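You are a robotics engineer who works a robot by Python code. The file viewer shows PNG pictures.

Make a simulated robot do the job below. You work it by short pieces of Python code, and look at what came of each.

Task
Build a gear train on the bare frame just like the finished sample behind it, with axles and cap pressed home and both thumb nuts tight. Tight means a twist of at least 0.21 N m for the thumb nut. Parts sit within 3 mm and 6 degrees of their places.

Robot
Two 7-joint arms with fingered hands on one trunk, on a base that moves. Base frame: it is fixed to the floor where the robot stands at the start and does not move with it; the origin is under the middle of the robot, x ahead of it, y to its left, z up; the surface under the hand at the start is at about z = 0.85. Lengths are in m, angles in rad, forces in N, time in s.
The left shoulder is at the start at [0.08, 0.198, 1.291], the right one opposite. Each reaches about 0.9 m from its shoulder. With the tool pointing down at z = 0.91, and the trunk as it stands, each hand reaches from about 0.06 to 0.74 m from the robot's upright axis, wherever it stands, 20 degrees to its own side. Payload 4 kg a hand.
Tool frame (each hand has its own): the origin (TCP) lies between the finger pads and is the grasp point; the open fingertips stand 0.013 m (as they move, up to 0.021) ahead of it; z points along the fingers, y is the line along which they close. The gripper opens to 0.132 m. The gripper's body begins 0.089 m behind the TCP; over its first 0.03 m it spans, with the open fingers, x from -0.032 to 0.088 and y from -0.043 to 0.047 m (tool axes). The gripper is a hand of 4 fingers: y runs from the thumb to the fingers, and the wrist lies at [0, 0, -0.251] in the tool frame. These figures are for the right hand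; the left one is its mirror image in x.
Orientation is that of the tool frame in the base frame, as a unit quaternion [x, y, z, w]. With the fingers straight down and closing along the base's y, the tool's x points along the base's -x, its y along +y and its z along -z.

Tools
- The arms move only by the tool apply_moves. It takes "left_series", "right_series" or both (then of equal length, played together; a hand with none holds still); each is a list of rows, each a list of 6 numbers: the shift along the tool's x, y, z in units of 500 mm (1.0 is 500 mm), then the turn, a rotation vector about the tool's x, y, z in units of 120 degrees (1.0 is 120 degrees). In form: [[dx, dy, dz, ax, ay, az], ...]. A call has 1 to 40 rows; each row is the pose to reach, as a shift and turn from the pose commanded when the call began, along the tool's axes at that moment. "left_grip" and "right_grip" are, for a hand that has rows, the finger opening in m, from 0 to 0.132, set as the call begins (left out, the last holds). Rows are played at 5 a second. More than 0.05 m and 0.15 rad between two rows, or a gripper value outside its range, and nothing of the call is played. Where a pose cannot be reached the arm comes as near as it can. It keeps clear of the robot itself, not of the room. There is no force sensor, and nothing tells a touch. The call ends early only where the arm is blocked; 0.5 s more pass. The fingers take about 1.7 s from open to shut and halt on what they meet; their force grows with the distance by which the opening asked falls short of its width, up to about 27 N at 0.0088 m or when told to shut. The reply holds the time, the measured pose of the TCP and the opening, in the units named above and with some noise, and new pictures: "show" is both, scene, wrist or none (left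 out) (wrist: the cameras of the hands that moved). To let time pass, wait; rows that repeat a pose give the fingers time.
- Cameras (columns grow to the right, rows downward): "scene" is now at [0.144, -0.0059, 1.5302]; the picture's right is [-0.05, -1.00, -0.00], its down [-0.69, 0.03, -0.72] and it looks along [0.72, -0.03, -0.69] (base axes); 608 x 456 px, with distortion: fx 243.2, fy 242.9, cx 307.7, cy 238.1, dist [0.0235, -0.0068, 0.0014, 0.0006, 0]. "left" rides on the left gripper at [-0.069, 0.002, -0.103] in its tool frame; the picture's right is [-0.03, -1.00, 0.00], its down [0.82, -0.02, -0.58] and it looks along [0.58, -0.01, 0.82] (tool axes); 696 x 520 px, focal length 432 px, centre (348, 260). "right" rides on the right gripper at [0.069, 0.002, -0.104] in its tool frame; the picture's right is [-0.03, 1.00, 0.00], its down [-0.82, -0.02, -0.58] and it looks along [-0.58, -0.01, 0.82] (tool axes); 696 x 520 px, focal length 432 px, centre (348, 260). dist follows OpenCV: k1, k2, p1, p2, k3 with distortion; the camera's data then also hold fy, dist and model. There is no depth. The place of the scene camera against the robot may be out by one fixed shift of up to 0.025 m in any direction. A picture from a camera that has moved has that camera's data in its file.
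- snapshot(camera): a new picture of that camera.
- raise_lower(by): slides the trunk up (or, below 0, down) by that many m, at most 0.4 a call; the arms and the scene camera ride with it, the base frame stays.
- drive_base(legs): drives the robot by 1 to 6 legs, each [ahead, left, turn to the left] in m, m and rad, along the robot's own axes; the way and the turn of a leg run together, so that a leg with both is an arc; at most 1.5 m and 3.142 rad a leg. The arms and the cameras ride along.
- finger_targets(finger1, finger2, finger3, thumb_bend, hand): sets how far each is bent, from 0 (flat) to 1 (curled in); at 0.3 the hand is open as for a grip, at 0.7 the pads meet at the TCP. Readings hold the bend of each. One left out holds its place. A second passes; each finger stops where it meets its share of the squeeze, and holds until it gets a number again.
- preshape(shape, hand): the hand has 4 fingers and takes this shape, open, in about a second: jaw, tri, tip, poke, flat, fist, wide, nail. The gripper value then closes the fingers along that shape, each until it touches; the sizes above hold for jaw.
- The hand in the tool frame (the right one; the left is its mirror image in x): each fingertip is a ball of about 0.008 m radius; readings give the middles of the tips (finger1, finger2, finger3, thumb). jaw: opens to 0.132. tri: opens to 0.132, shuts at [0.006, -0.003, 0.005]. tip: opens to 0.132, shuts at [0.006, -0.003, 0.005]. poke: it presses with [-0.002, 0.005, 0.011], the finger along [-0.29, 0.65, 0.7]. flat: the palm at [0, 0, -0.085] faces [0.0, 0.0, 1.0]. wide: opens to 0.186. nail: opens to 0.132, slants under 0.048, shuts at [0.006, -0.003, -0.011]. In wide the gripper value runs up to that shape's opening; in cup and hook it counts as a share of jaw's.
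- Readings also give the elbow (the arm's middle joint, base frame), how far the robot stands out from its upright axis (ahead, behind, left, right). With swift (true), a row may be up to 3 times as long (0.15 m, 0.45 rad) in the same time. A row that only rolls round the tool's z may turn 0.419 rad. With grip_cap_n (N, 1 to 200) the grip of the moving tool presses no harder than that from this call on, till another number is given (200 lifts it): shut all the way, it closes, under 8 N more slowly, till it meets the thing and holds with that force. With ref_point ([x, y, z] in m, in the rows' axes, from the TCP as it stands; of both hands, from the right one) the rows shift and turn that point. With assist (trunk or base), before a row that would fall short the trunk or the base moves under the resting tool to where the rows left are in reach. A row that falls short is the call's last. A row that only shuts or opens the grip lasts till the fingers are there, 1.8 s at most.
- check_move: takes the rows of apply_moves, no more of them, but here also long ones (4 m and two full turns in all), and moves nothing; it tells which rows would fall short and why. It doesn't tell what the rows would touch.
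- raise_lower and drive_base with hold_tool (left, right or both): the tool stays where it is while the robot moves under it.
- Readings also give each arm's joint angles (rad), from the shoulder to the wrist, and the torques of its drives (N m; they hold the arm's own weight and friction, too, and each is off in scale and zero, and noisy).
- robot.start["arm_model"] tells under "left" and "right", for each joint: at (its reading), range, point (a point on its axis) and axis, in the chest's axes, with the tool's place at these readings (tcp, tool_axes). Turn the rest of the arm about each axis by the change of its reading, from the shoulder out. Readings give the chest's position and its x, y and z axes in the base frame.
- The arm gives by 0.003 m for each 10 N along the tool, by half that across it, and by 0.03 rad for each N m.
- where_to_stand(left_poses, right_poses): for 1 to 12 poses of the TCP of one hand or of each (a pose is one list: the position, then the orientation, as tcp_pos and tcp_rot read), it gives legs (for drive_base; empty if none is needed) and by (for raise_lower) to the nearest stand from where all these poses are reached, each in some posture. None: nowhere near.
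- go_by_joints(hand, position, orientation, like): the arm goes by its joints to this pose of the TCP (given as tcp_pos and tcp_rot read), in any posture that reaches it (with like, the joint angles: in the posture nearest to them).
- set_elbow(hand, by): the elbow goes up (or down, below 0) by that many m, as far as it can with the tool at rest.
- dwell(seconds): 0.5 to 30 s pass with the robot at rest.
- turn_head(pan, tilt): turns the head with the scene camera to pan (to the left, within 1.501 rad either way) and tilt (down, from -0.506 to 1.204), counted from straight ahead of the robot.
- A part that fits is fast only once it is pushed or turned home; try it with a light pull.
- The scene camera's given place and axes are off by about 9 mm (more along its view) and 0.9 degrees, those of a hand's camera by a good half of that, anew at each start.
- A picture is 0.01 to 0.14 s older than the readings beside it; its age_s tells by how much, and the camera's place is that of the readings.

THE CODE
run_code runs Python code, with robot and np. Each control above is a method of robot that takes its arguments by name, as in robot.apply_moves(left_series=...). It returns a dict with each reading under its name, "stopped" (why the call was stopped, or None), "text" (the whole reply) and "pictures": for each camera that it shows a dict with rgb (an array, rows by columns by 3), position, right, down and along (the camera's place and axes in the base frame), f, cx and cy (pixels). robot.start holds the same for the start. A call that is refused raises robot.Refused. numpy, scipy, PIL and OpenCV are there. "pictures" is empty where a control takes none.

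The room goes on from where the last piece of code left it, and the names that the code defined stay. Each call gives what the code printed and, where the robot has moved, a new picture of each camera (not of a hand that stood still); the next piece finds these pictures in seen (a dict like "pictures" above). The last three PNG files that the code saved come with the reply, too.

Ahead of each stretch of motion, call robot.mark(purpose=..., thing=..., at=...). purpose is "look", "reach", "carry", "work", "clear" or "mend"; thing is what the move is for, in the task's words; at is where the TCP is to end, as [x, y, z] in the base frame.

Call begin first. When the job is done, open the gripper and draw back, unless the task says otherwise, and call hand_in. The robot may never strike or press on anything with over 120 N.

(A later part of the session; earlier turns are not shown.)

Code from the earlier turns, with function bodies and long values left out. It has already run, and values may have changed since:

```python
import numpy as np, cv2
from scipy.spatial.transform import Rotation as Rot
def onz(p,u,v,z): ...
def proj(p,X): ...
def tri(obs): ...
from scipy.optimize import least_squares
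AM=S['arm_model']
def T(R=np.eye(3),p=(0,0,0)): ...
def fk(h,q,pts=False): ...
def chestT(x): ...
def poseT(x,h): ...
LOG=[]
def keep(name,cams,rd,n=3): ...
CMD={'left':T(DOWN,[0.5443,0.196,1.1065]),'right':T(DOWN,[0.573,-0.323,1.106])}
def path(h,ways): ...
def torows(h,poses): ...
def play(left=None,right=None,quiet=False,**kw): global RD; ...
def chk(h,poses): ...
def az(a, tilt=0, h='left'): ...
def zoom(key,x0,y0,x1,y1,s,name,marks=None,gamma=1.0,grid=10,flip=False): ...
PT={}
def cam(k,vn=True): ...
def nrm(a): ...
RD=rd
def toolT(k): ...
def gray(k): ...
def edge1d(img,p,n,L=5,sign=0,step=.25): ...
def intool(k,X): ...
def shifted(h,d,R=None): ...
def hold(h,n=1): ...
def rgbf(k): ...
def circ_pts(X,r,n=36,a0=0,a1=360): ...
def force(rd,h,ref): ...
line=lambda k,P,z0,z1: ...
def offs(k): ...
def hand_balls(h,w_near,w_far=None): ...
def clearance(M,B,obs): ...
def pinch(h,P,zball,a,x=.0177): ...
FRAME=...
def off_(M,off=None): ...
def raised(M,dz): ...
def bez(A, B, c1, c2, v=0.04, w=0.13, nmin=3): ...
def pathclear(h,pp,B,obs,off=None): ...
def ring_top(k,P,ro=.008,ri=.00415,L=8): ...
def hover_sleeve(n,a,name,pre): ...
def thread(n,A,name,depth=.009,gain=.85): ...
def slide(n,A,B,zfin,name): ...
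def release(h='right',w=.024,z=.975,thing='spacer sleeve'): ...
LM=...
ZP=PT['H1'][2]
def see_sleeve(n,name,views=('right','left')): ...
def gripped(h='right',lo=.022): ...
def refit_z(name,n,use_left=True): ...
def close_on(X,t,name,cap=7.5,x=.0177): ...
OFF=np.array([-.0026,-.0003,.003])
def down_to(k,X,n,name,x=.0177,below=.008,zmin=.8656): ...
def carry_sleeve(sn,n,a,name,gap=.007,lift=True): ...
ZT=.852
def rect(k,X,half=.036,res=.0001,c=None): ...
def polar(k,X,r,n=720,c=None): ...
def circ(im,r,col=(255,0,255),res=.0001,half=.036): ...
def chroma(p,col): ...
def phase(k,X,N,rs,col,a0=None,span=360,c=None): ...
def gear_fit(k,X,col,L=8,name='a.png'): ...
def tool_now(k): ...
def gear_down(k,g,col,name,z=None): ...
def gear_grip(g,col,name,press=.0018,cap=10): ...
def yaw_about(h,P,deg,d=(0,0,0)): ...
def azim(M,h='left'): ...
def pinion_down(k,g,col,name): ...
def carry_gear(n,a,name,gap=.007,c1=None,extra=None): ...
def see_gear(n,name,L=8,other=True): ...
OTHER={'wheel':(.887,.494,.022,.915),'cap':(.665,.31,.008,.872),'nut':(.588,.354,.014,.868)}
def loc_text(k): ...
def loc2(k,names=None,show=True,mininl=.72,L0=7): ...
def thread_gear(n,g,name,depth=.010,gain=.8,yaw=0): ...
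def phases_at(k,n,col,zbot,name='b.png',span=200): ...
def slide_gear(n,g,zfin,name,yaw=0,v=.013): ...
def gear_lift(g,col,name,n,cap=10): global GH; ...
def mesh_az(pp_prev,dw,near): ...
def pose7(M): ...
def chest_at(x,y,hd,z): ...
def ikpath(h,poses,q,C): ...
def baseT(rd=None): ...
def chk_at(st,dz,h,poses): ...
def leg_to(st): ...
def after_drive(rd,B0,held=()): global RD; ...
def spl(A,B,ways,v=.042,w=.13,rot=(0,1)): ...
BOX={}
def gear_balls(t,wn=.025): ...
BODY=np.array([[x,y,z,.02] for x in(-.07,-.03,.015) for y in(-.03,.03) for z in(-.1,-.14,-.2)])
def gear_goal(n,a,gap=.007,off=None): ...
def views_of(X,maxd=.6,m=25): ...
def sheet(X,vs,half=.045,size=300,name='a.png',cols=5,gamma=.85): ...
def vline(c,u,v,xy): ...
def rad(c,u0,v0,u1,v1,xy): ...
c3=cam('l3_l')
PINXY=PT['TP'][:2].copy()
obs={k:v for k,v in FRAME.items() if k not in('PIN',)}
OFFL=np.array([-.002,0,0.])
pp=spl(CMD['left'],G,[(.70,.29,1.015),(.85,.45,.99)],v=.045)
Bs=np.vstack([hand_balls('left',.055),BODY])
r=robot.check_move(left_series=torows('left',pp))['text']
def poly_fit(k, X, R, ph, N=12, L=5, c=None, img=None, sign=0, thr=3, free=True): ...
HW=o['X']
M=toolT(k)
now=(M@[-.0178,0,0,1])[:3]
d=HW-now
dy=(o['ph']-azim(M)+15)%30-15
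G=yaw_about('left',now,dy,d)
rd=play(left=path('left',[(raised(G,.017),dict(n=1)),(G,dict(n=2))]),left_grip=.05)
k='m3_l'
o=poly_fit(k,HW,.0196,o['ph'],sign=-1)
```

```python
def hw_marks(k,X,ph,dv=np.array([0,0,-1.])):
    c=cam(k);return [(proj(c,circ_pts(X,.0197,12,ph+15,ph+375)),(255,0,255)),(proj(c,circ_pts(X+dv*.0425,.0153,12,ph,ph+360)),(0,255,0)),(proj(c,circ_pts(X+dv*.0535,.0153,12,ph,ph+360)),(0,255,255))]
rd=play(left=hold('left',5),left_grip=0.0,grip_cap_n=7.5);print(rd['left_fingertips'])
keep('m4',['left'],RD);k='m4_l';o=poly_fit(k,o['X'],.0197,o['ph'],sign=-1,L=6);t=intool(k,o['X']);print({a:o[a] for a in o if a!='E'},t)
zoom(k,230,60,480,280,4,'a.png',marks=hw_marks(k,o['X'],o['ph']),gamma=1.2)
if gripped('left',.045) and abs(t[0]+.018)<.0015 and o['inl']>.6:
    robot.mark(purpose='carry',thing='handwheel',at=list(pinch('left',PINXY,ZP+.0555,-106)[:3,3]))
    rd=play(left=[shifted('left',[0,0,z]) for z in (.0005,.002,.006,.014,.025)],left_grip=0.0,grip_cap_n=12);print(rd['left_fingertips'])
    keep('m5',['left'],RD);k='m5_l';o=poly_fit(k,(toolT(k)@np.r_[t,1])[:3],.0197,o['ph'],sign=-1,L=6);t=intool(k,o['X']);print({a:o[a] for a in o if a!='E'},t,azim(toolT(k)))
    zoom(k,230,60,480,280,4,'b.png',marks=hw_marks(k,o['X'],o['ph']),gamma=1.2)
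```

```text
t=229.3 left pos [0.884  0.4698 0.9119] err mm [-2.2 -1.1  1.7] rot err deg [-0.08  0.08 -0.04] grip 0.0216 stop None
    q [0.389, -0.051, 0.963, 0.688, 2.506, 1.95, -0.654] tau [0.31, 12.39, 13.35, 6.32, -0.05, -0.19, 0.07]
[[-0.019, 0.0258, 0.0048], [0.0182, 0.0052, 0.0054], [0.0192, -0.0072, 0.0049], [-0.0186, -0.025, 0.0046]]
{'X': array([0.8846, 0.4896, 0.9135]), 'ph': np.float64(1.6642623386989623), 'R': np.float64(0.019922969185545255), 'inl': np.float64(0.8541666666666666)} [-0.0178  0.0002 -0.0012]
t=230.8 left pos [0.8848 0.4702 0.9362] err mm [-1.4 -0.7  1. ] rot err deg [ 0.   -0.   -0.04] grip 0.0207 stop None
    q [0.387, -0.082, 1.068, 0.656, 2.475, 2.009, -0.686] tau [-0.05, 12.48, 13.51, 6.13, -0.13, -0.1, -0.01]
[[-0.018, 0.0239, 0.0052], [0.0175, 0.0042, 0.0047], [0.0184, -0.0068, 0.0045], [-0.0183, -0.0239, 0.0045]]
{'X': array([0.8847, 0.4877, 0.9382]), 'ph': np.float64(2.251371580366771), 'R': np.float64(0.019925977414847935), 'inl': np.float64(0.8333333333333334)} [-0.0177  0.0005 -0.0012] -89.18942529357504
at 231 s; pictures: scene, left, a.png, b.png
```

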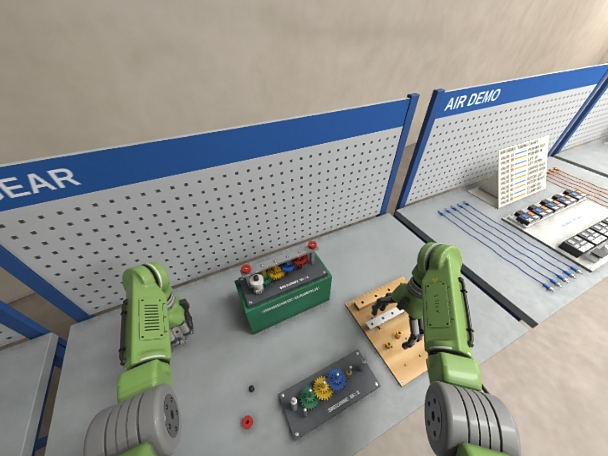

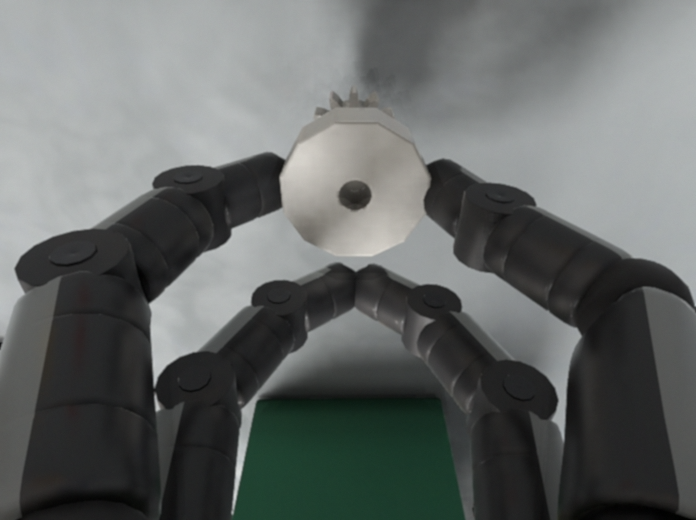

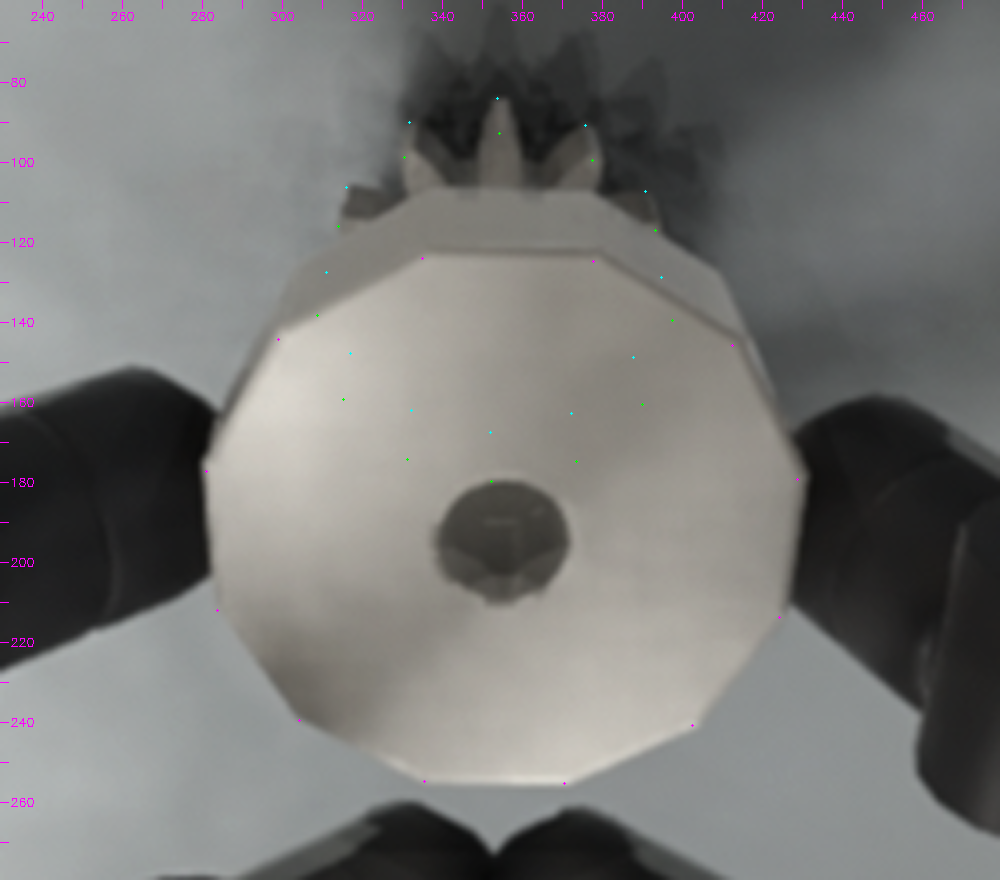

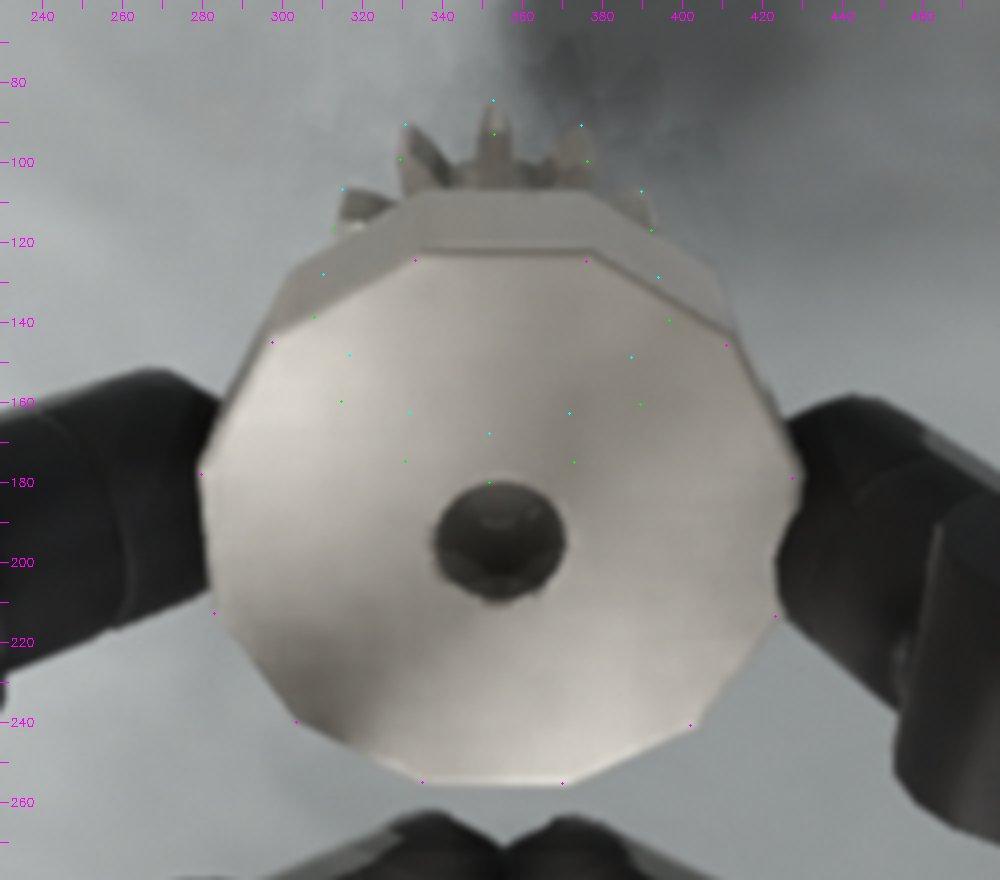

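```python
HT=t.copy();TPIN=np.r_[PINXY,.9374];R=az(-107.5)
G=off_(T(R,TPIN+[0,0,.007]-R@(HT+[0,0,.0615])),OFFL)
pp=spl(CMD['left'],G,[(.84,.445,.985),(.70,.35,1.04),(.575,.225,1.045)])
Bs=np.vstack([hand_balls('left',.035,0),BODY,[[HT[0],HT[1],HT[2]+z,r] for z,r in((.006,.02),(.046,.016),(.055,.008))]])
OT={k_:v for k_,v in OTHER.items() if k_!='wheel'}
cs_=[pathclear('left',pp[:-1],Bs,o_,OFFL) for o_ in (FRAME,OT,BOX)];print(cs_);print([np.round(p[:3,3],3).tolist() for p in pp])
r=robot.check_move(left_series=torows('left',pp+[raised(G,-.078)]))['text'];assert 'every row' in r,r
assert min(c_[0] for c_ in cs_)>.008
rd=play(left=pp);print(rd['left_fingertips'])
def see_hw(name):
    keep(name,['left','right'],RD,n=4);kl,kr=name+'_l',name+'_r';loc2(kl,[m for m in LM if m!='TP'],mininl=.65);loc2(kr,['Ffr','Fbr','TR'],show=False,mininl=.6)
    M=toolT(kl);o=poly_fit(kl,(M@np.r_[HT,1])[:3],.0198,azim(M)+1.4,sign=-1,L=5);B=o['X'];A=B+M[:3,2]*.0615
    print('tool',M[:3,3],'off',offs(kl),'az',round(azim(M),1),'phase',o['ph']%30,'R',o['R'],o['inl'],'in tool',intool(kl,B),'bottom err',(A-TPIN)*1000)
    zoom(kl,0,0,696,400,2,'a.png',marks=[(proj(cam(kl),[PT[m] for m in LM]),(255,0,0)),line(kl,TPIN,.867,.9374)]+hw_marks(kl,B,o['ph'],M[:3,2]),gamma=.9)
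    cr=cam(kr);u=proj(cr,(A+B)/2)[0].astype(int);v0=max(0,min(u[1]-70,520-130))
    zoom(kr,u[0]-50,v0,u[0]+50,v0+130,8,'c.png',marks=[line(kr,TPIN,.867,.9374),(proj(cr,circ_pts(A,.008,24)),(255,0,255)),(proj(cr,circ_pts(B,.0197,24)),(255,0,255))],gamma=.8)
    return A,B,o
A,B,o=see_hw('m6')
```

```text
[(0.0103, 'PLst', 11), (0.115, 'cap', 7), (0.09759999999999999, 'box0_13', 4)]
[[0.872, 0.463, 0.954], [0.846, 0.448, 0.981], [0.815, 0.43, 1.0], [0.782, 0.41, 1.015], [0.75, 0.388, 1.026], [0.718, 0.364, 1.035], [0.687, 0.339, 1.043], [0.657, 0.312, 1.049], [0.628, 0.284, 1.053], [0.6, 0.254, 1.053], [0.574, 0.224, 1.044], [0.555, 0.199, 1.02], [0.549, 0.19, 1.005]]
t=232.7 left pos [0.7927 0.4147 1.0105] err mm [243.4 225.2   5.8] rot err deg [-0.07 -0.48 13.37] grip 0.0206 stop stopped in row 6 (left hand): the arm was blocked (arm near the robot's body); the commanded pose is now the measured one
    q [0.243, -0.552, 1.396, 1.082, 2.176, 2.473, -0.923] tau [-0.23, 6.97, 12.73, 6.81, 0.0, -0.26, 0.11]
STOPPED time: 232.7
left_tcp_pos: [0.7927, 0.4147, 1.0105]
left_tcp_rot: [-0.681, 0.732, -0.003, 0.003]
left_grip_width: 0.0206
left_shape: jaw
left_bend: [0.6, 0.72, 0.71, 0.6]
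left_fingertips: [[-0.018, 0.0239, 0.0052], [0.0175, 0.0042, 0.0047], [0.0184, -0.0068, 0.0045], [-0.0183, -0.0239, 0.0045]]
left_joint angles: [0.243, -0.552, 1.396, 1.082, 2.176, 2.473, -0.923]
left_joint torques: [-0.23, 6.97, 12.73, 6.81, 0.0, -0.26, 0.11]
left_elbow: [0.49, 0.4482, 1.1914]
right_tcp_pos: [0.632, -0.1047, 0.9845]
right_tcp_rot: [0.758, -0.638, -0.104, -0.084]
right_grip_width: 0.0985
right_shape: tip
right
[[-0.018, 0.0239, 0.0052], [0.0175, 0.0042, 0.0047], [0.0184, -0.0068, 0.0045], [-0.0183, -0.0239, 0.0045]]
m6_l [] [] res 0.0 vn 0
tool [0.7929 0.4154 1.0124] off [0.2435 0.2256 0.0069] az -94.3 phase 27.07712183107307 R 0.01993749926584517 0.8541666666666666 in tool [-0.0177  0.0004 -0.0012] bottom err [242.0124 226.5566  14.7416]
at 233 s; pictures: scene, left, a.png, c.png
```

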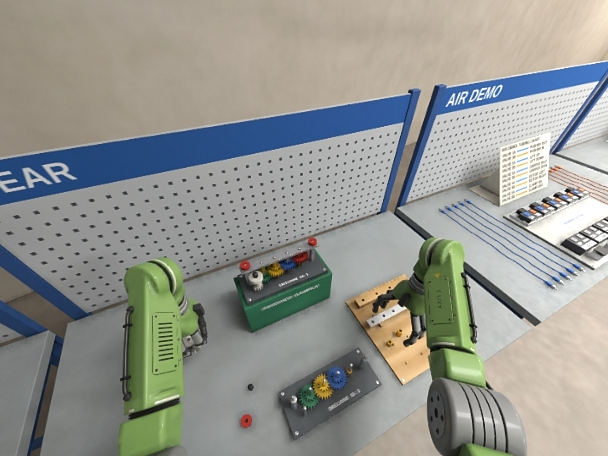

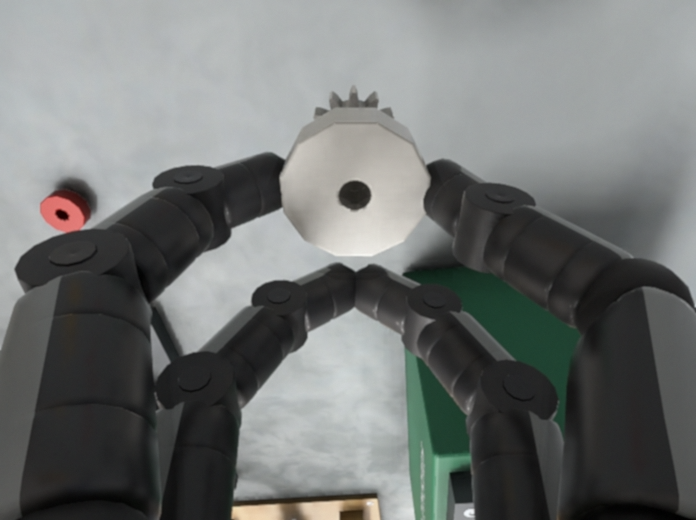

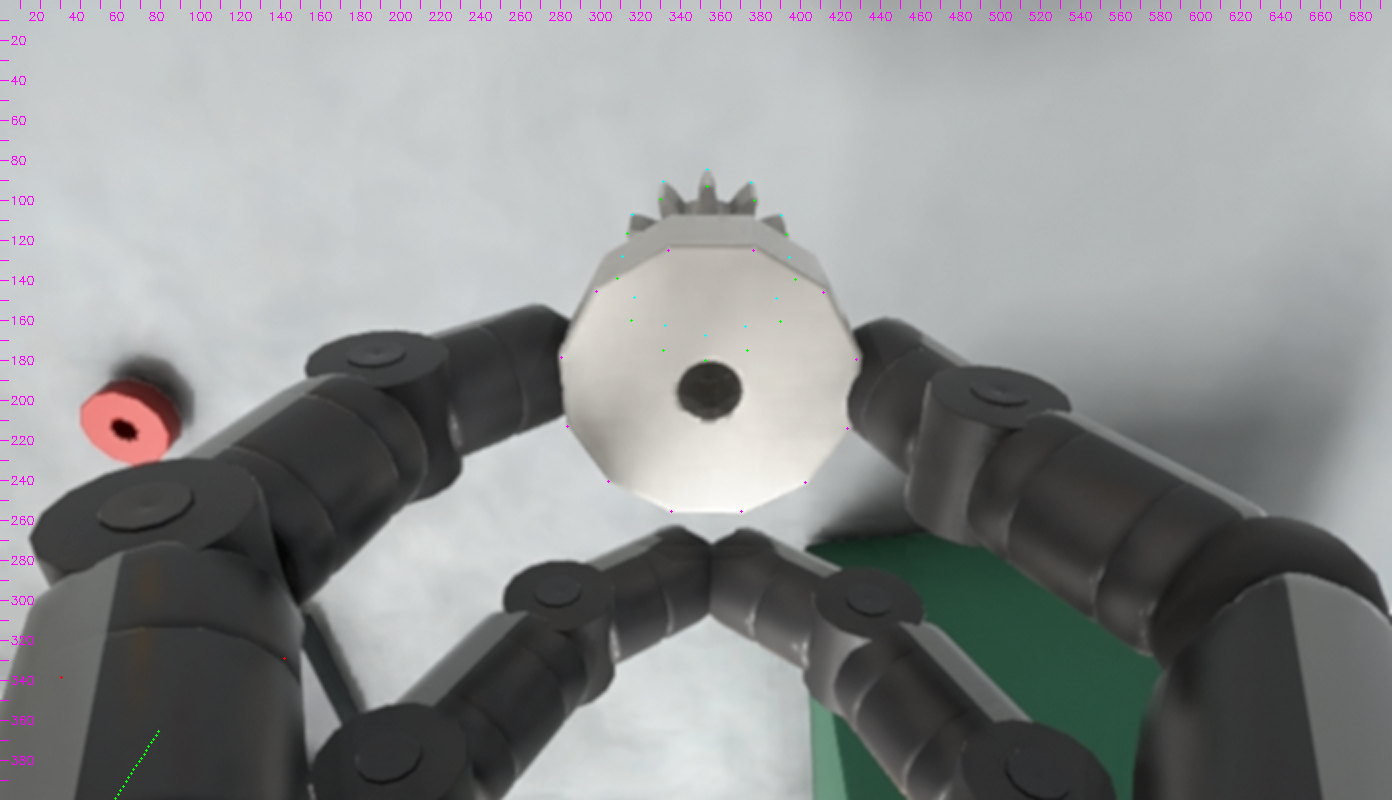

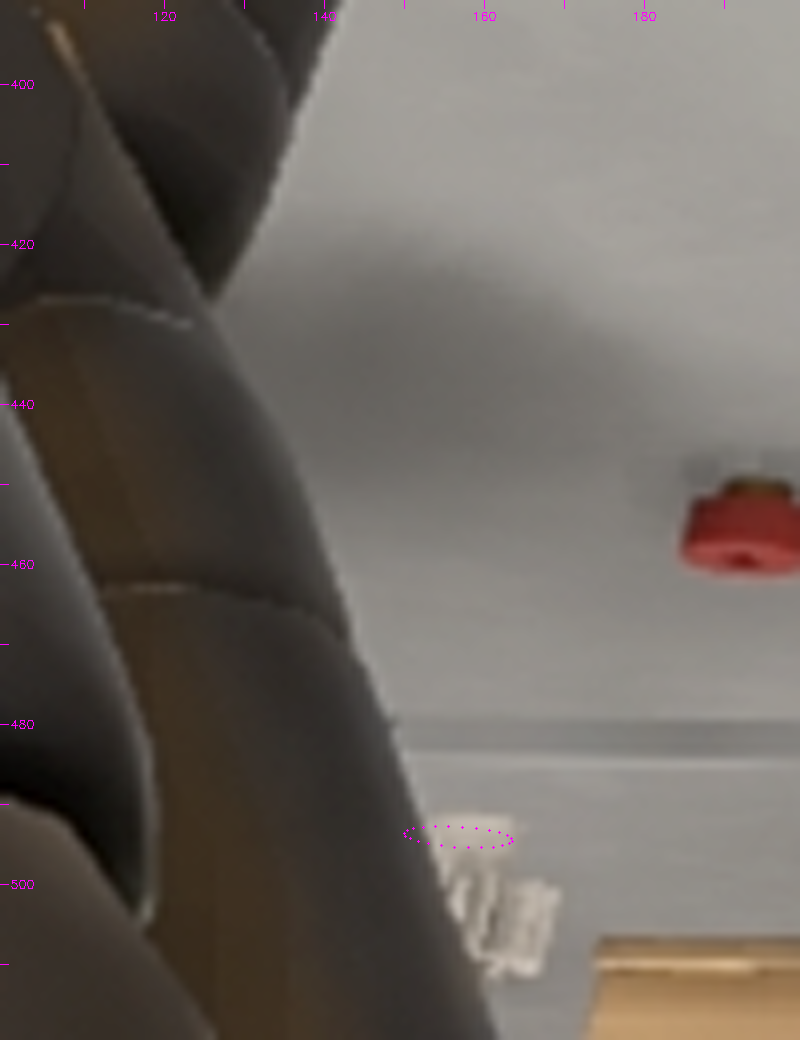

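```python
print(RD['text'])
CMD['left']=poseT(RD,'left')
C=chestT(RD);M,P,A_=fk('left',np.array(RD['left_joint angles']),True)
for i in range(7): print(i+1,np.round((C@np.r_[P[i],1])[:3],3),np.round(C[:3,:3]@A_[i],2),'chest',np.round(P[i],3))
for r_ in LOG[-22:]:
    print(r_['time'],r_['left_tcp_pos'],r_['left_joint angles'],r_['left_elbow'],r_['chest position'][2])
```

```text
time: 232.7
left_tcp_pos: [0.7927, 0.4147, 1.0105]
left_tcp_rot: [-0.681, 0.732, -0.003, 0.003]
left_grip_width: 0.0206
left_shape: jaw
left_bend: [0.6, 0.72, 0.71, 0.6]
left_fingertips: [[-0.018, 0.0239, 0.0052], [0.0175, 0.0042, 0.0047], [0.0184, -0.0068, 0.0045], [-0.0183, -0.0239, 0.0045]]
left_joint angles: [0.243, -0.552, 1.396, 1.082, 2.176, 2.473, -0.923]
left_joint torques: [-0.23, 6.97, 12.73, 6.81, 0.0, -0.26, 0.11]
left_elbow: [0.49, 0.4482, 1.1914]
right_tcp_pos: [0.632, -0.1047, 0.9845]
right_tcp_rot: [0.758, -0.638, -0.104, -0.084]
right_grip_width: 0.0985
right_shape: tip
right_bend: [0.4, 0.4, 0.4, 0.41]
right_fingertips: [[0.0184, 0.0565, 0.0064], [-0.018, 0.0566, 0.0053], [-0.0184, -0.0583, 0.0063], [0.0183, -0.0585, 0.0049]]
right_joint angles: [0.272, -0.237, 1.312, 0.686, 2.321, 2.541, -1.763]
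right_joint torques: [0.74, 9.51, 12.95, 5.43, 0.04, 0.22, -0.26]
right_elbow: [0.3928, 0.0106, 1.2064]
left joints allow a turn about the tool's z of: [2.094, -4.189]
trunk travel left (down, up): [-0.828, 0.012]
robot x, y, heading: [0.2876, 0.2997, -0.357]
stands out: [0.558, 0.275, 0.378, 0.371]
chest position: [0.2904, 0.2967, 1.4181]
chest axes: [[0.9377, -0.3474, -0.003], [0.3474, 0.9377, -0.0006], [0.0031, -0.0005, 1.0]]
head pan, tilt: [-0.049, 0.761]
stopped in row 6 (left hand): the arm was blocked (arm near the robot's body); the commanded pose is now the measured one
1 [0.431 0.456 1.518] [0. 0. 1.] chest [0.076 0.198 0.1  ]
2 [0.431 0.456 1.418] [-0.11 -0.99  0.  ] chest [0.076 0.198 0.   ]
3 [0.343 0.466 1.275] [-0.11 -0.99  0.  ] chest [-0.009  0.177 -0.143]
4 [0.492 0.449 1.19 ] [-0.11 -0.99  0.  ] chest [ 0.137  0.213 -0.227]
5 [0.595 0.437 1.191] [-0.93  0.1  -0.35] chest [ 0.238  0.238 -0.227]
6 [0.788 0.416 1.263] [-0.66  0.57  0.49] chest [ 0.426  0.285 -0.154]
7 [0.789 0.416 1.193] [-0.01  0.    1.  ] chest [ 0.427  0.285 -0.224]
185.0 [0.6476, 0.6389, 0.873] [0.782, 0.511, 0.291, 0.656, 2.602, 1.756, 0.065] [0.4332, 0.4282, 1.1967] 1.4321
186.7 [0.648, 0.6399, 0.8895] [0.782, 0.471, 0.353, 0.695, 2.567, 1.836, 0.026] [0.4303, 0.4264, 1.1967] 1.4321
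190.7 [0.6011, 0.132, 0.9754] [-0.391, -0.305, 0.791, 1.489, 2.079, 2.597, 0.527] [0.3227, 0.2427, 1.1415] 1.4322
192.1 [0.6035, 0.1327, 0.9598] [-0.387, -0.272, 0.716, 1.497, 2.138, 2.524, 0.581] [0.3268, 0.2466, 1.1364] 1.4322
193.1 [0.6041, 0.1328, 0.9218] [-0.387, -0.218, 0.572, 1.497, 2.265, 2.351, 0.709] [0.3251, 0.2463, 1.1237] 1.4336
194.2 [0.6042, 0.1337, 0.9085] [-0.384, -0.209, 0.531, 1.496, 2.309, 2.288, 0.749] [0.3203, 0.2451, 1.1226] 1.4327
196.7 [0.604, 0.1342, 0.9833] [-0.386, -0.304, 0.812, 1.485, 2.044, 2.637, 0.487] [0.3301, 0.2455, 1.144] 1.4326
202.1 [0.6945, 0.2142, 0.9831] [-0.386, -0.305, 0.813, 1.484, 2.042, 2.641, 0.485] [0.479, 0.411, 1.1419] 1.4313
205.3 [1.0095, 0.4442, 0.9949] [0.335, 0.663, 0.431, 0.567, 2.456, 2.037, -0.613] [0.6982, 0.452, 1.2571] 1.4333
207.2 [0.9935, 0.4319, 0.8983] [0.314, 0.721, 0.171, 0.536, 2.62, 1.714, -0.307] [0.6908, 0.4453, 1.2278] 1.4333
208.4 [0.9943, 0.4306, 0.8726] [0.311, 0.852, 0.019, 0.435, 2.686, 1.553, -0.229] [0.7054, 0.4444, 1.242] 1.4333
210.5 [0.9941, 0.4287, 0.8726] [0.311, 0.853, 0.016, 0.433, 2.688, 1.55, -0.227] [0.7054, 0.4444, 1.242] 1.4333
213.0 [0.9942, 0.4301, 0.8909] [0.311, 0.754, 0.133, 0.511, 2.637, 1.674, -0.279] [0.6938, 0.4439, 1.2306] 1.4333
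216.6 [0.6044, 0.0902, 0.9787] [-0.771, -0.206, 0.913, 1.208, 2.182, 2.464, 1.388] [0.4721, 0.3654, 1.1593] 1.4305
218.7 [0.6067, 0.0908, 0.9581] [-0.764, -0.182, 0.833, 1.222, 2.246, 2.382, 1.442] [0.4713, 0.3661, 1.1547] 1.4305
220.4 [0.604, 0.0915, 0.9201] [-0.766, -0.141, 0.707, 1.222, 2.346, 2.234, 1.545] [0.4713, 0.3693, 1.1414] 1.4305
222.5 [0.6037, 0.0915, 0.9855] [-0.766, -0.206, 0.918, 1.223, 2.157, 2.503, 1.358] [0.4728, 0.3613, 1.1642] 1.4304
226.1 [0.885, 0.4717, 0.9429] [0.393, -0.079, 1.059, 0.691, 2.452, 2.051, -0.705] [0.5744, 0.4586, 1.2027] 1.4326
227.2 [0.884, 0.4698, 0.9118] [0.387, -0.051, 0.963, 0.688, 2.506, 1.95, -0.654] [0.5787, 0.4599, 1.1926] 1.4326
229.3 [0.884, 0.4698, 0.9119] [0.389, -0.051, 0.963, 0.688, 2.506, 1.95, -0.654] [0.5738, 0.462, 1.1917] 1.4326
230.8 [0.8848, 0.4702, 0.9362] [0.387, -0.082, 1.068, 0.656, 2.475, 2.009, -0.686] [0.5759, 0.461, 1.2014] 1.4326
232.7 [0.7927, 0.4147, 1.0105] [0.243, -0.552, 1.396, 1.082, 2.176, 2.473, -0.923] [0.49, 0.4482, 1.1914] 1.4181
at 233 s; pictures: none, as the robot has not moved
```

```python
def ik2(h,Tb,q0,C,q2):
    Tc=np.linalg.inv(C)@Tb;rg=np.array(AM[h]['range']);q0=np.clip(np.array(q0,float),rg[:,0]+.011,rg[:,1]-.011)
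    def f(q):
        M=fk(h,q);return np.r_[(M[:3,3]-Tc[:3,3])*100,Rot.from_matrix(M[:3,:3]@Tc[:3,:3].T).as_rotvec()*20,(q[1]-q2)*5,(q-q0)*.002]
    o=least_squares(f,q0,bounds=(rg[:,0]+.01,rg[:,1]-.01));q=o.x;M,P,A_=fk(h,q,True)
    return np.round(q,2),round(float(np.linalg.norm(o.fun[:3])*10),1),round(float(np.degrees(np.linalg.norm(o.fun[3:6])/20)),1),np.round((C@np.r_[P[3],1])[:3],3)
q0=np.array(RD['left_joint angles']);C=chestT(RD);C[2,3]=1.43
for nm,M in (('now',CMD['left']),('mid',T(R,[.66,.31,1.02])),('goal',G),('goal+.02',raised(G,.02)),('seat',raised(G,-.078))):
    print(nm)
    for q2 in(-.5,-.4,-.3,-.2,0): print('  ',*ik2('left',M,q0,C,q2))
pp=spl(CMD['left'],G,[(.68,.33,1.025),(.575,.225,1.03)]);chk('left',pp)
```

```text
now
   [ 0.24 -0.5   1.28  1.14  2.17  2.48 -0.93] 0.0 0.0 [0.494 0.448 1.189]
   [ 0.24 -0.4   1.09  1.31  2.05  2.63 -1.05] 0.0 0.0 [0.5   0.448 1.169]
   [ 0.24 -0.3   0.9   1.45  1.89  2.81 -1.2 ] 0.0 0.0 [0.506 0.447 1.152]
   [ 0.24 -0.27  0.84  1.5   1.85  2.85 -1.25] 1.2 0.2 [0.507 0.447 1.147]
   [ 0.24 -0.24  0.78  1.54  1.85  2.85 -1.25] 4.2 0.7 [0.508 0.447 1.142]
mid
   [-0.21 -0.68  1.03  1.72  1.85  2.85 -1.03] 2.9 0.7 [0.418 0.464 1.154]
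   [-0.21 -0.67  1.    1.74  1.85  2.85 -1.03] 4.3 1.1 [0.418 0.464 1.151]
   [-0.21 -0.65  0.97  1.77  1.85  2.85 -1.03] 5.7 1.5 [0.418 0.464 1.148]
   [-0.21 -0.63  0.93  1.8   1.85  2.85 -1.03] 7.1 1.9 [0.417 0.464 1.144]
   [-0.21 -0.59  0.83  1.87  1.85  2.85 -1.03] 10.1 3.0 [0.416 0.465 1.136]
goal
   [-0.8  -0.56  0.92  1.7   1.85  2.85 -0.44] 0.9 0.2 [0.433 0.451 1.143]
   [-0.8  -0.54  0.89  1.72  1.85  2.85 -0.44] 2.3 0.6 [0.433 0.451 1.14 ]
   [-0.8  -0.52  0.85  1.75  1.85  2.85 -0.44] 3.8 1.0 [0.432 0.451 1.137]
   [-0.8  -0.5   0.81  1.78  1.85  2.85 -0.44] 5.3 1.4 [0.432 0.452 1.133]
   [-0.8  -0.45  0.7   1.86  1.85  2.85 -0.44] 8.5 2.5 [0.432 0.453 1.125]
goal+.02
   [-0.8  -0.65  1.1   1.61  1.85  2.85 -0.44] 2.2 0.5 [0.433 0.451 1.161]
   [-0.8  -0.63  1.08  1.63  1.85  2.85 -0.44] 3.6 0.7 [0.433 0.451 1.158]
   [-0.8  -0.62  1.05  1.65  1.85  2.85 -0.44] 5.0 1.1 [0.433 0.451 1.156]
   [-0.8  -0.6   1.02  1.67  1.85  2.85 -0.44] 6.4 1.4 [0.433 0.451 1.153]
   [-0.8  -0.57  0.95  1.72  1.85  2.85 -0.44] 9.3 2.3 [0.433 0.451 1.146]
seat
   [-0.8  -0.5   0.7   1.66  2.25  2.37 -0.04] 0.0 0.0 [0.426 0.466 1.125]
   [-0.8  -0.4   0.52  1.78  2.2   2.44 -0.1 ] 0.0 0.0 [0.427 0.464 1.113]
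   [-0.8  -0.3   0.34  1.89  2.15  2.51 -0.15] 0.0 0.0 [0.428 0.462 1.103]
   [-0.8  -0.2   0.16  2.    2.11  2.56 -0.19] 0.0 0.0 [0.429 0.46  1.096]
   [-0.8  -0.   -0.23  2.21  2.07  2.61 -0.23] 0.0 0.0 [0.429 0.458 1.09 ]
every row is in reach
left fingertips at the last pose, as now bent (base frame): [[0.53, 0.214, 1.002], [0.538, 0.174, 1.002], [0.549, 0.17, 1.003], [0.576, 0.2, 1.003]]
at 233 s; pictures: scene
```

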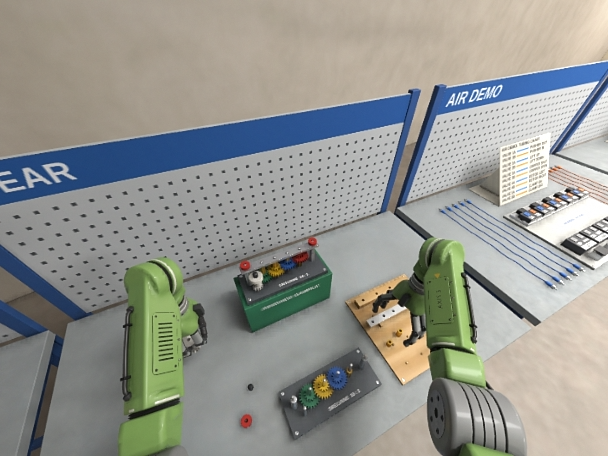

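```python
leg=leg_to((0.138,0.29,-20.45));print(leg)
robot.mark(purpose='mend',thing='handwheel',at=list(pinch('left',PINXY,ZP+.0555,-107)[:3,3]))
B0=baseT();rd=robot.drive_base(legs=[leg],hold_tool='both');after_drive(rd,B0,('right','left'));print(rd['left_joint angles'],rd['left_fingertips'])
keep('m7',['left','right'],RD);loc2('m7_r',mininl=.6)
CMD['left']=poseT(RD,'left');CMD['left'][:3,3]=tool_now('m7_l')[:3,3]-OFFL
Mr=poseT(RD,'right');CMD['right']=Mr;CMD['right'][:3,3]=tool_now('m7_r')[:3,3]-OFF
pp=spl(CMD['left'],G,[(.68,.325,1.015),(.575,.222,1.036)]);chk('left',pp+[raised(G,-.078)])
print([pathclear('left',pp[:-1],Bs,o_,OFFL) for o_ in (FRAME,OT,BOX)]);print([np.round(p[:3,3],3).tolist() for p in pp])
C=chestT(RD);q0=np.array(RD['left_joint angles'])
for M in pp[::2]+[G]: print(*ik2('left',M,q0,C,-.3))
```

```text
[-0.13677782508640038, -0.06136836778531813, 8.016796715959451e-05]
left meas [0.7887 0.4132 1.0104] pred cmd [0.7927 0.4147 1.0105] rot diff [ 0.    0.   -0.16]
right meas [ 0.6264 -0.1046  0.9855] pred cmd [ 0.633  -0.1045  0.982 ] rot diff [ 0.31  0.24 -0.4 ]
[0.1345, 0.2883, -0.36] [0.1377, 0.2876, 1.4183] None [0.698, 0.275, 0.44, 0.31]
[0.297, 0.202, 0.967, 0.658, 2.311, 2.286, -0.846] [[-0.018, 0.0239, 0.0052], [0.0175, 0.0042, 0.0047], [0.0184, -0.0068, 0.0045], [-0.0183, -0.0239, 0.0045]]
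m7_r ['Ffr', 'Fbr', 'T3', 'PRs2'] ['X_a', 'X_b', 'X_c'] res 1.6 vn [ 1.  -0.7 -0.1  1.   1.1 -0.7]
every row is in reach
left fingertips at the last pose, as now bent (base frame): [[0.529, 0.214, 0.924], [0.537, 0.173, 0.924], [0.547, 0.17, 0.925], [0.574, 0.199, 0.924]]
[(0.0078, 'PLst', 8), (0.0852, 'cap', 4), (0.0907, 'box0_13', 1)]
[[0.774, 0.4, 1.01], [0.743, 0.377, 1.009], [0.713, 0.353, 1.01], [0.684, 0.329, 1.014], [0.656, 0.304, 1.021], [0.629, 0.278, 1.029], [0.603, 0.251, 1.036], [0.576, 0.224, 1.036], [0.556, 0.199, 1.018], [0.549, 0.19, 1.005]]
[ 0.27  0.02  1.36  0.33  2.45  2.06 -0.69] 4.8 1.7 [0.454 0.43  1.254]
[ 0.15 -0.23  1.61  0.33  2.43  2.08 -0.64] 1.0 0.4 [0.409 0.418 1.257]
[-0.   -0.3   1.24  1.03  2.1   2.57 -0.87] 0.0 0.0 [0.379 0.408 1.188]
[-0.18 -0.35  1.19  1.22  1.85  2.85 -0.99] 0.7 0.0 [0.357 0.399 1.175]
[-0.37 -0.32  1.05  1.33  1.85  2.85 -0.85] 0.4 0.0 [0.342 0.389 1.158]
[-0.4  -0.3   0.98  1.36  1.92  2.78 -0.77] 0.0 0.0 [0.34  0.388 1.15 ]
at 236 s; pictures: scene, right, left
```

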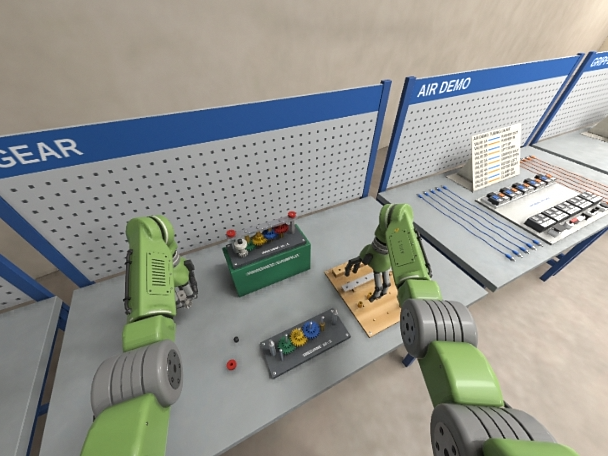

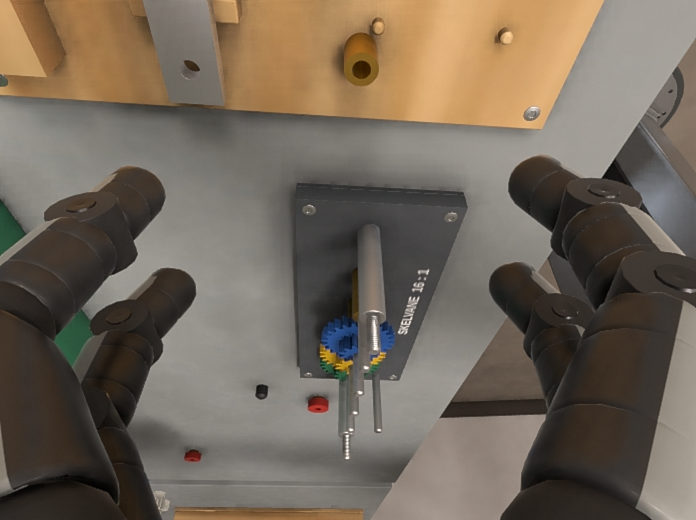

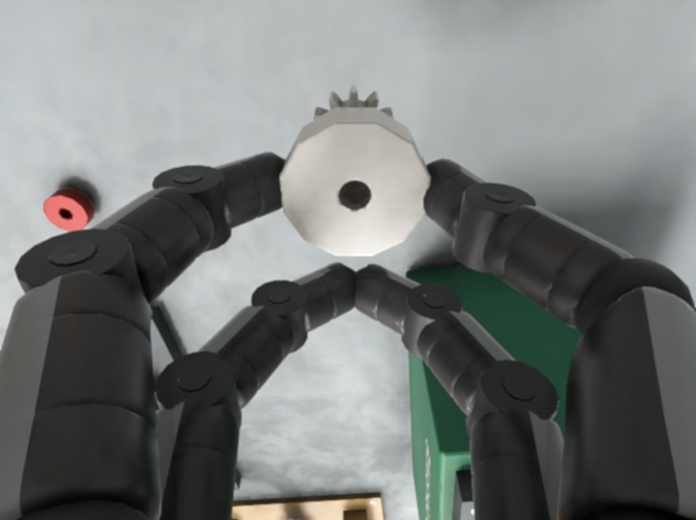

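```python
pp=spl(CMD['left'],G,[(.68,.335,1.016),(.565,.233,1.03)],v=.038)
cs_=[pathclear('left',pp[:-1],Bs,o_,OFFL) for o_ in (FRAME,OT,BOX)];print(cs_);print([np.round(p[:3,3],3).tolist() for p in pp])
r=robot.check_move(left_series=torows('left',pp))['text'];assert 'every row' in r,r
assert min(c_[0] for c_ in cs_)>.008
robot.mark(purpose='carry',thing='handwheel',at=list(pinch('left',PINXY,ZP+.0555,-107)[:3,3]))
rd=play(left=pp);print(rd['left_fingertips'])
if not rd['stopped']: A,B,o=see_hw('m8')
```

```text
[(0.0086, 'PLst', 9), (0.0875, 'cap', 4), (0.0925, 'box0_13', 1)]
[[0.775, 0.402, 1.011], [0.747, 0.383, 1.011], [0.718, 0.363, 1.012], [0.69, 0.343, 1.015], [0.663, 0.322, 1.019], [0.636, 0.301, 1.024], [0.61, 0.279, 1.028], [0.585, 0.256, 1.031], [0.563, 0.23, 1.029], [0.551, 0.202, 1.014], [0.549, 0.19, 1.005]]
t=239.7 left pos [0.545  0.1888 1.0078] err mm [-4.3 -0.7  3.1] rot err deg [-0.21 -0.3  -0.32] grip 0.0206 stop None
    q [-0.41, -0.468, 1.267, 1.162, 2.114, 2.55, -0.564] tau [-0.76, 7.93, 12.91, 6.2, -0.13, -0.17, 0.03]
[[-0.018, 0.0239, 0.0052], [0.0175, 0.0042, 0.0047], [0.0184, -0.0068, 0.0045], [-0.0181, -0.0231, 0.0052]]
m8_l ['Ffl', 'Fbr', 'T3', 'TL', 'PLs2'] [] res 0.87 vn [ 0.1 -0.2  0.4 -0.4  2.3 -0.7]
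tool [0.5453 0.19   1.0073] off [-0.0041 -0.      0.0028] az -107.6 phase 13.836139833780578 R 0.019844387814799854 0.8125 in tool [-0.0176  0.0002 -0.0012] bottom err [-1.4332  0.1198  9.5554]
at 240 s; pictures: scene, left, a.png, c.png
```

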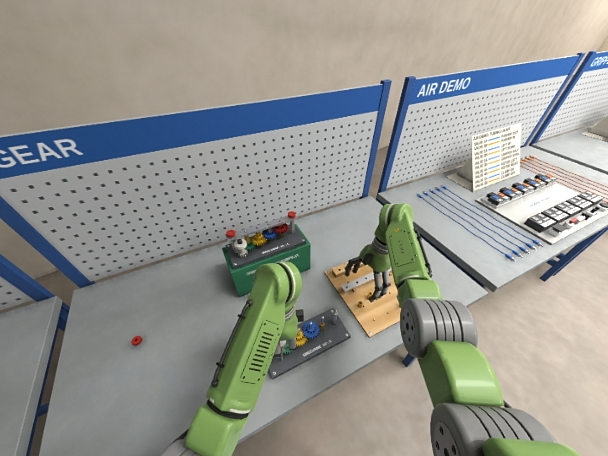

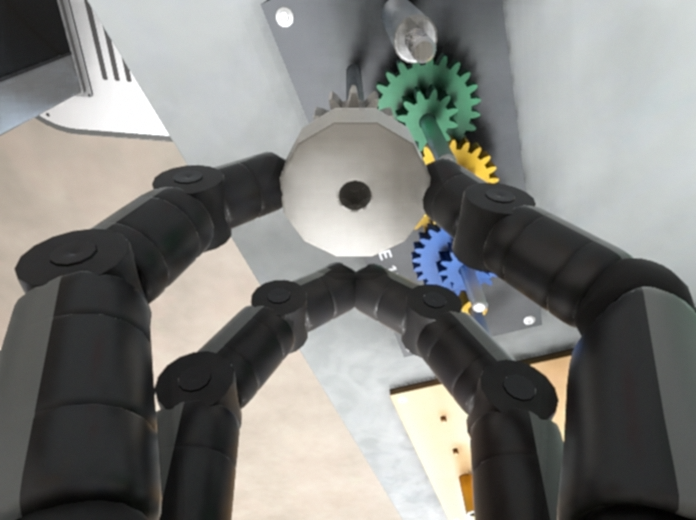

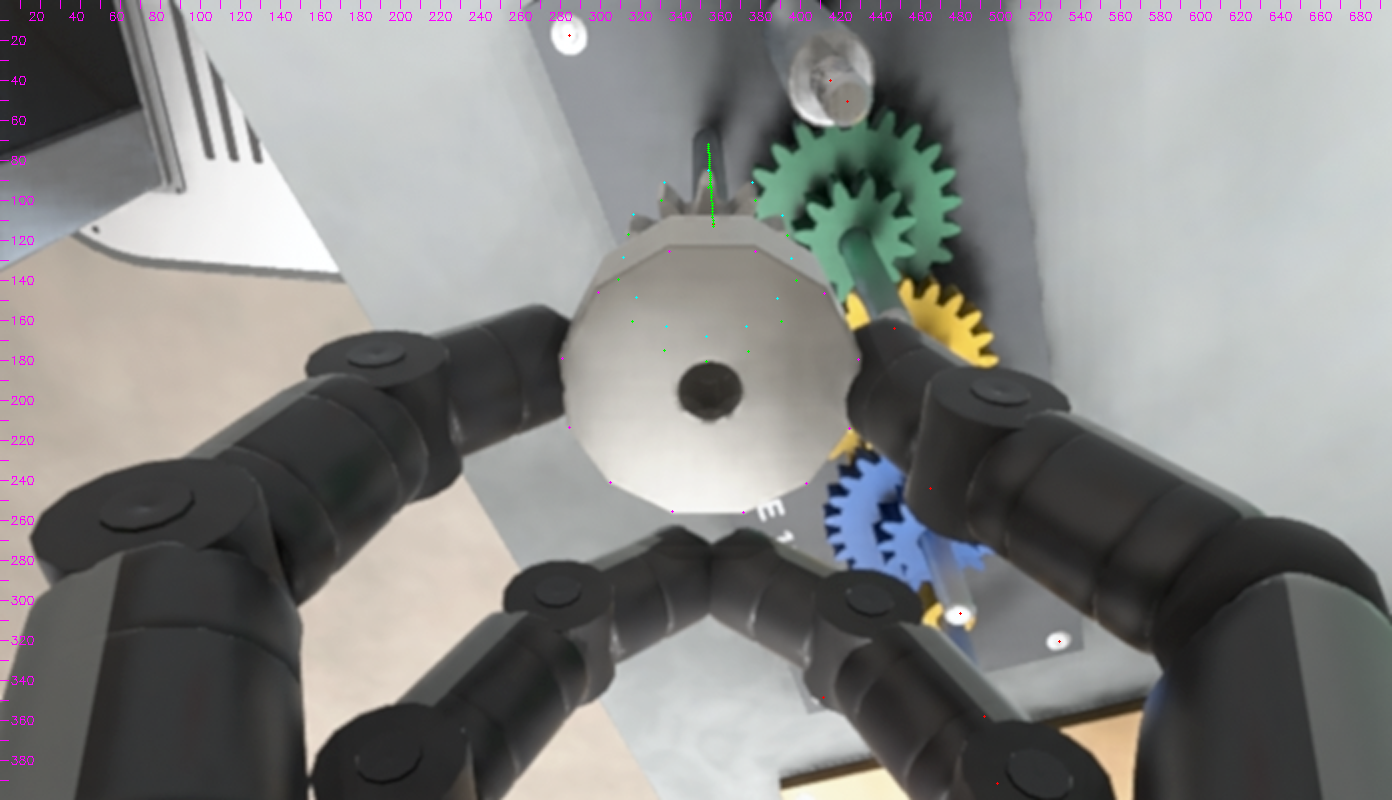

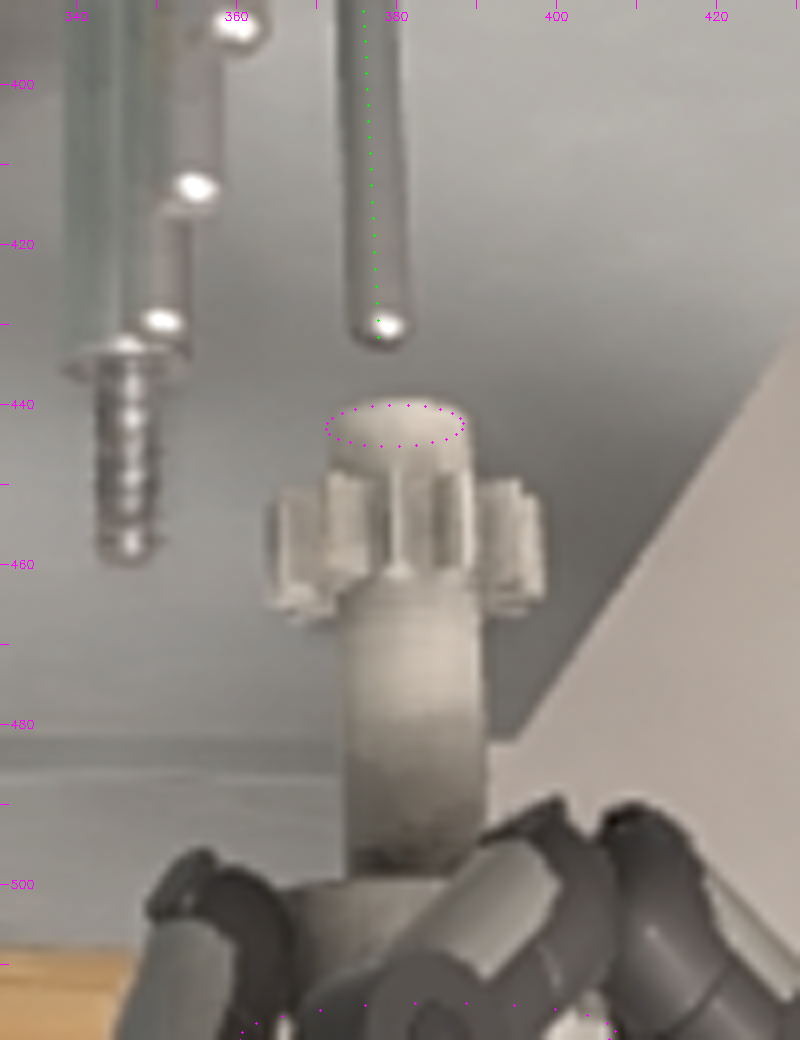

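```python
pw,_=phases_at('m8_l','H1','green',ZP+.010,name='d.png',span=220)
v_=(pw-138.3)/15;print('want pinion phase',(-41.7+30*(.5-v_))%30,'have',o['ph']%30)
e=TPIN-A;e[0]+=.0003;ref=RD
G1=shifted('left',[e[0]*.9,e[1]*.9,e[2]+.002]);G2=raised(G1,-.013)
rd=play(left=path('left',[(G1,dict(n=2)),(G2,dict(n=3))]));print('F',force(rd,'left',ref),rd['left_fingertips'])
A,B,o=see_hw('m9')
```

```text
green wheel phase 0.1 (3.8) pinion phase 7.3 (4.5)
want pinion phase 9.719808205615891 have 13.836139833780578
t=240.9 left pos [0.5462 0.1891 0.9871] err mm [-4.7 -0.3  2.9] rot err deg [ 0.04 -0.25 -0.16] grip 0.0206 stop None
    q [-0.403, -0.436, 1.182, 1.18, 2.166, 2.484, -0.518] tau [-0.12, 7.54, 12.69, 6.74, -0.03, -0.29, 0.09]
F [ 1.2972 -1.8863 -1.3444] [[-0.018, 0.0239, 0.0052], [0.0175, 0.0042, 0.0047], [0.0184, -0.0068, 0.0045], [-0.0181, -0.0231, 0.0052]]
m9_l ['Ffl', 'Ffr', 'Fbr', 'TL', 'PLs2'] [] res 0.59 vn [-0.8  0.4 -0.1 -0.2  1.7 -2.1]
tool [0.5476 0.1905 0.9871] off [-0.0038  0.0005  0.003 ] az -107.6 phase 13.666510044962507 R 0.019923645116335265 0.8958333333333334 in tool [-0.0177  0.0004 -0.0012] bottom err [  0.6496   0.8999 -10.5635]
at 241 s; pictures: scene, left, d.png, a.png, c.png
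```

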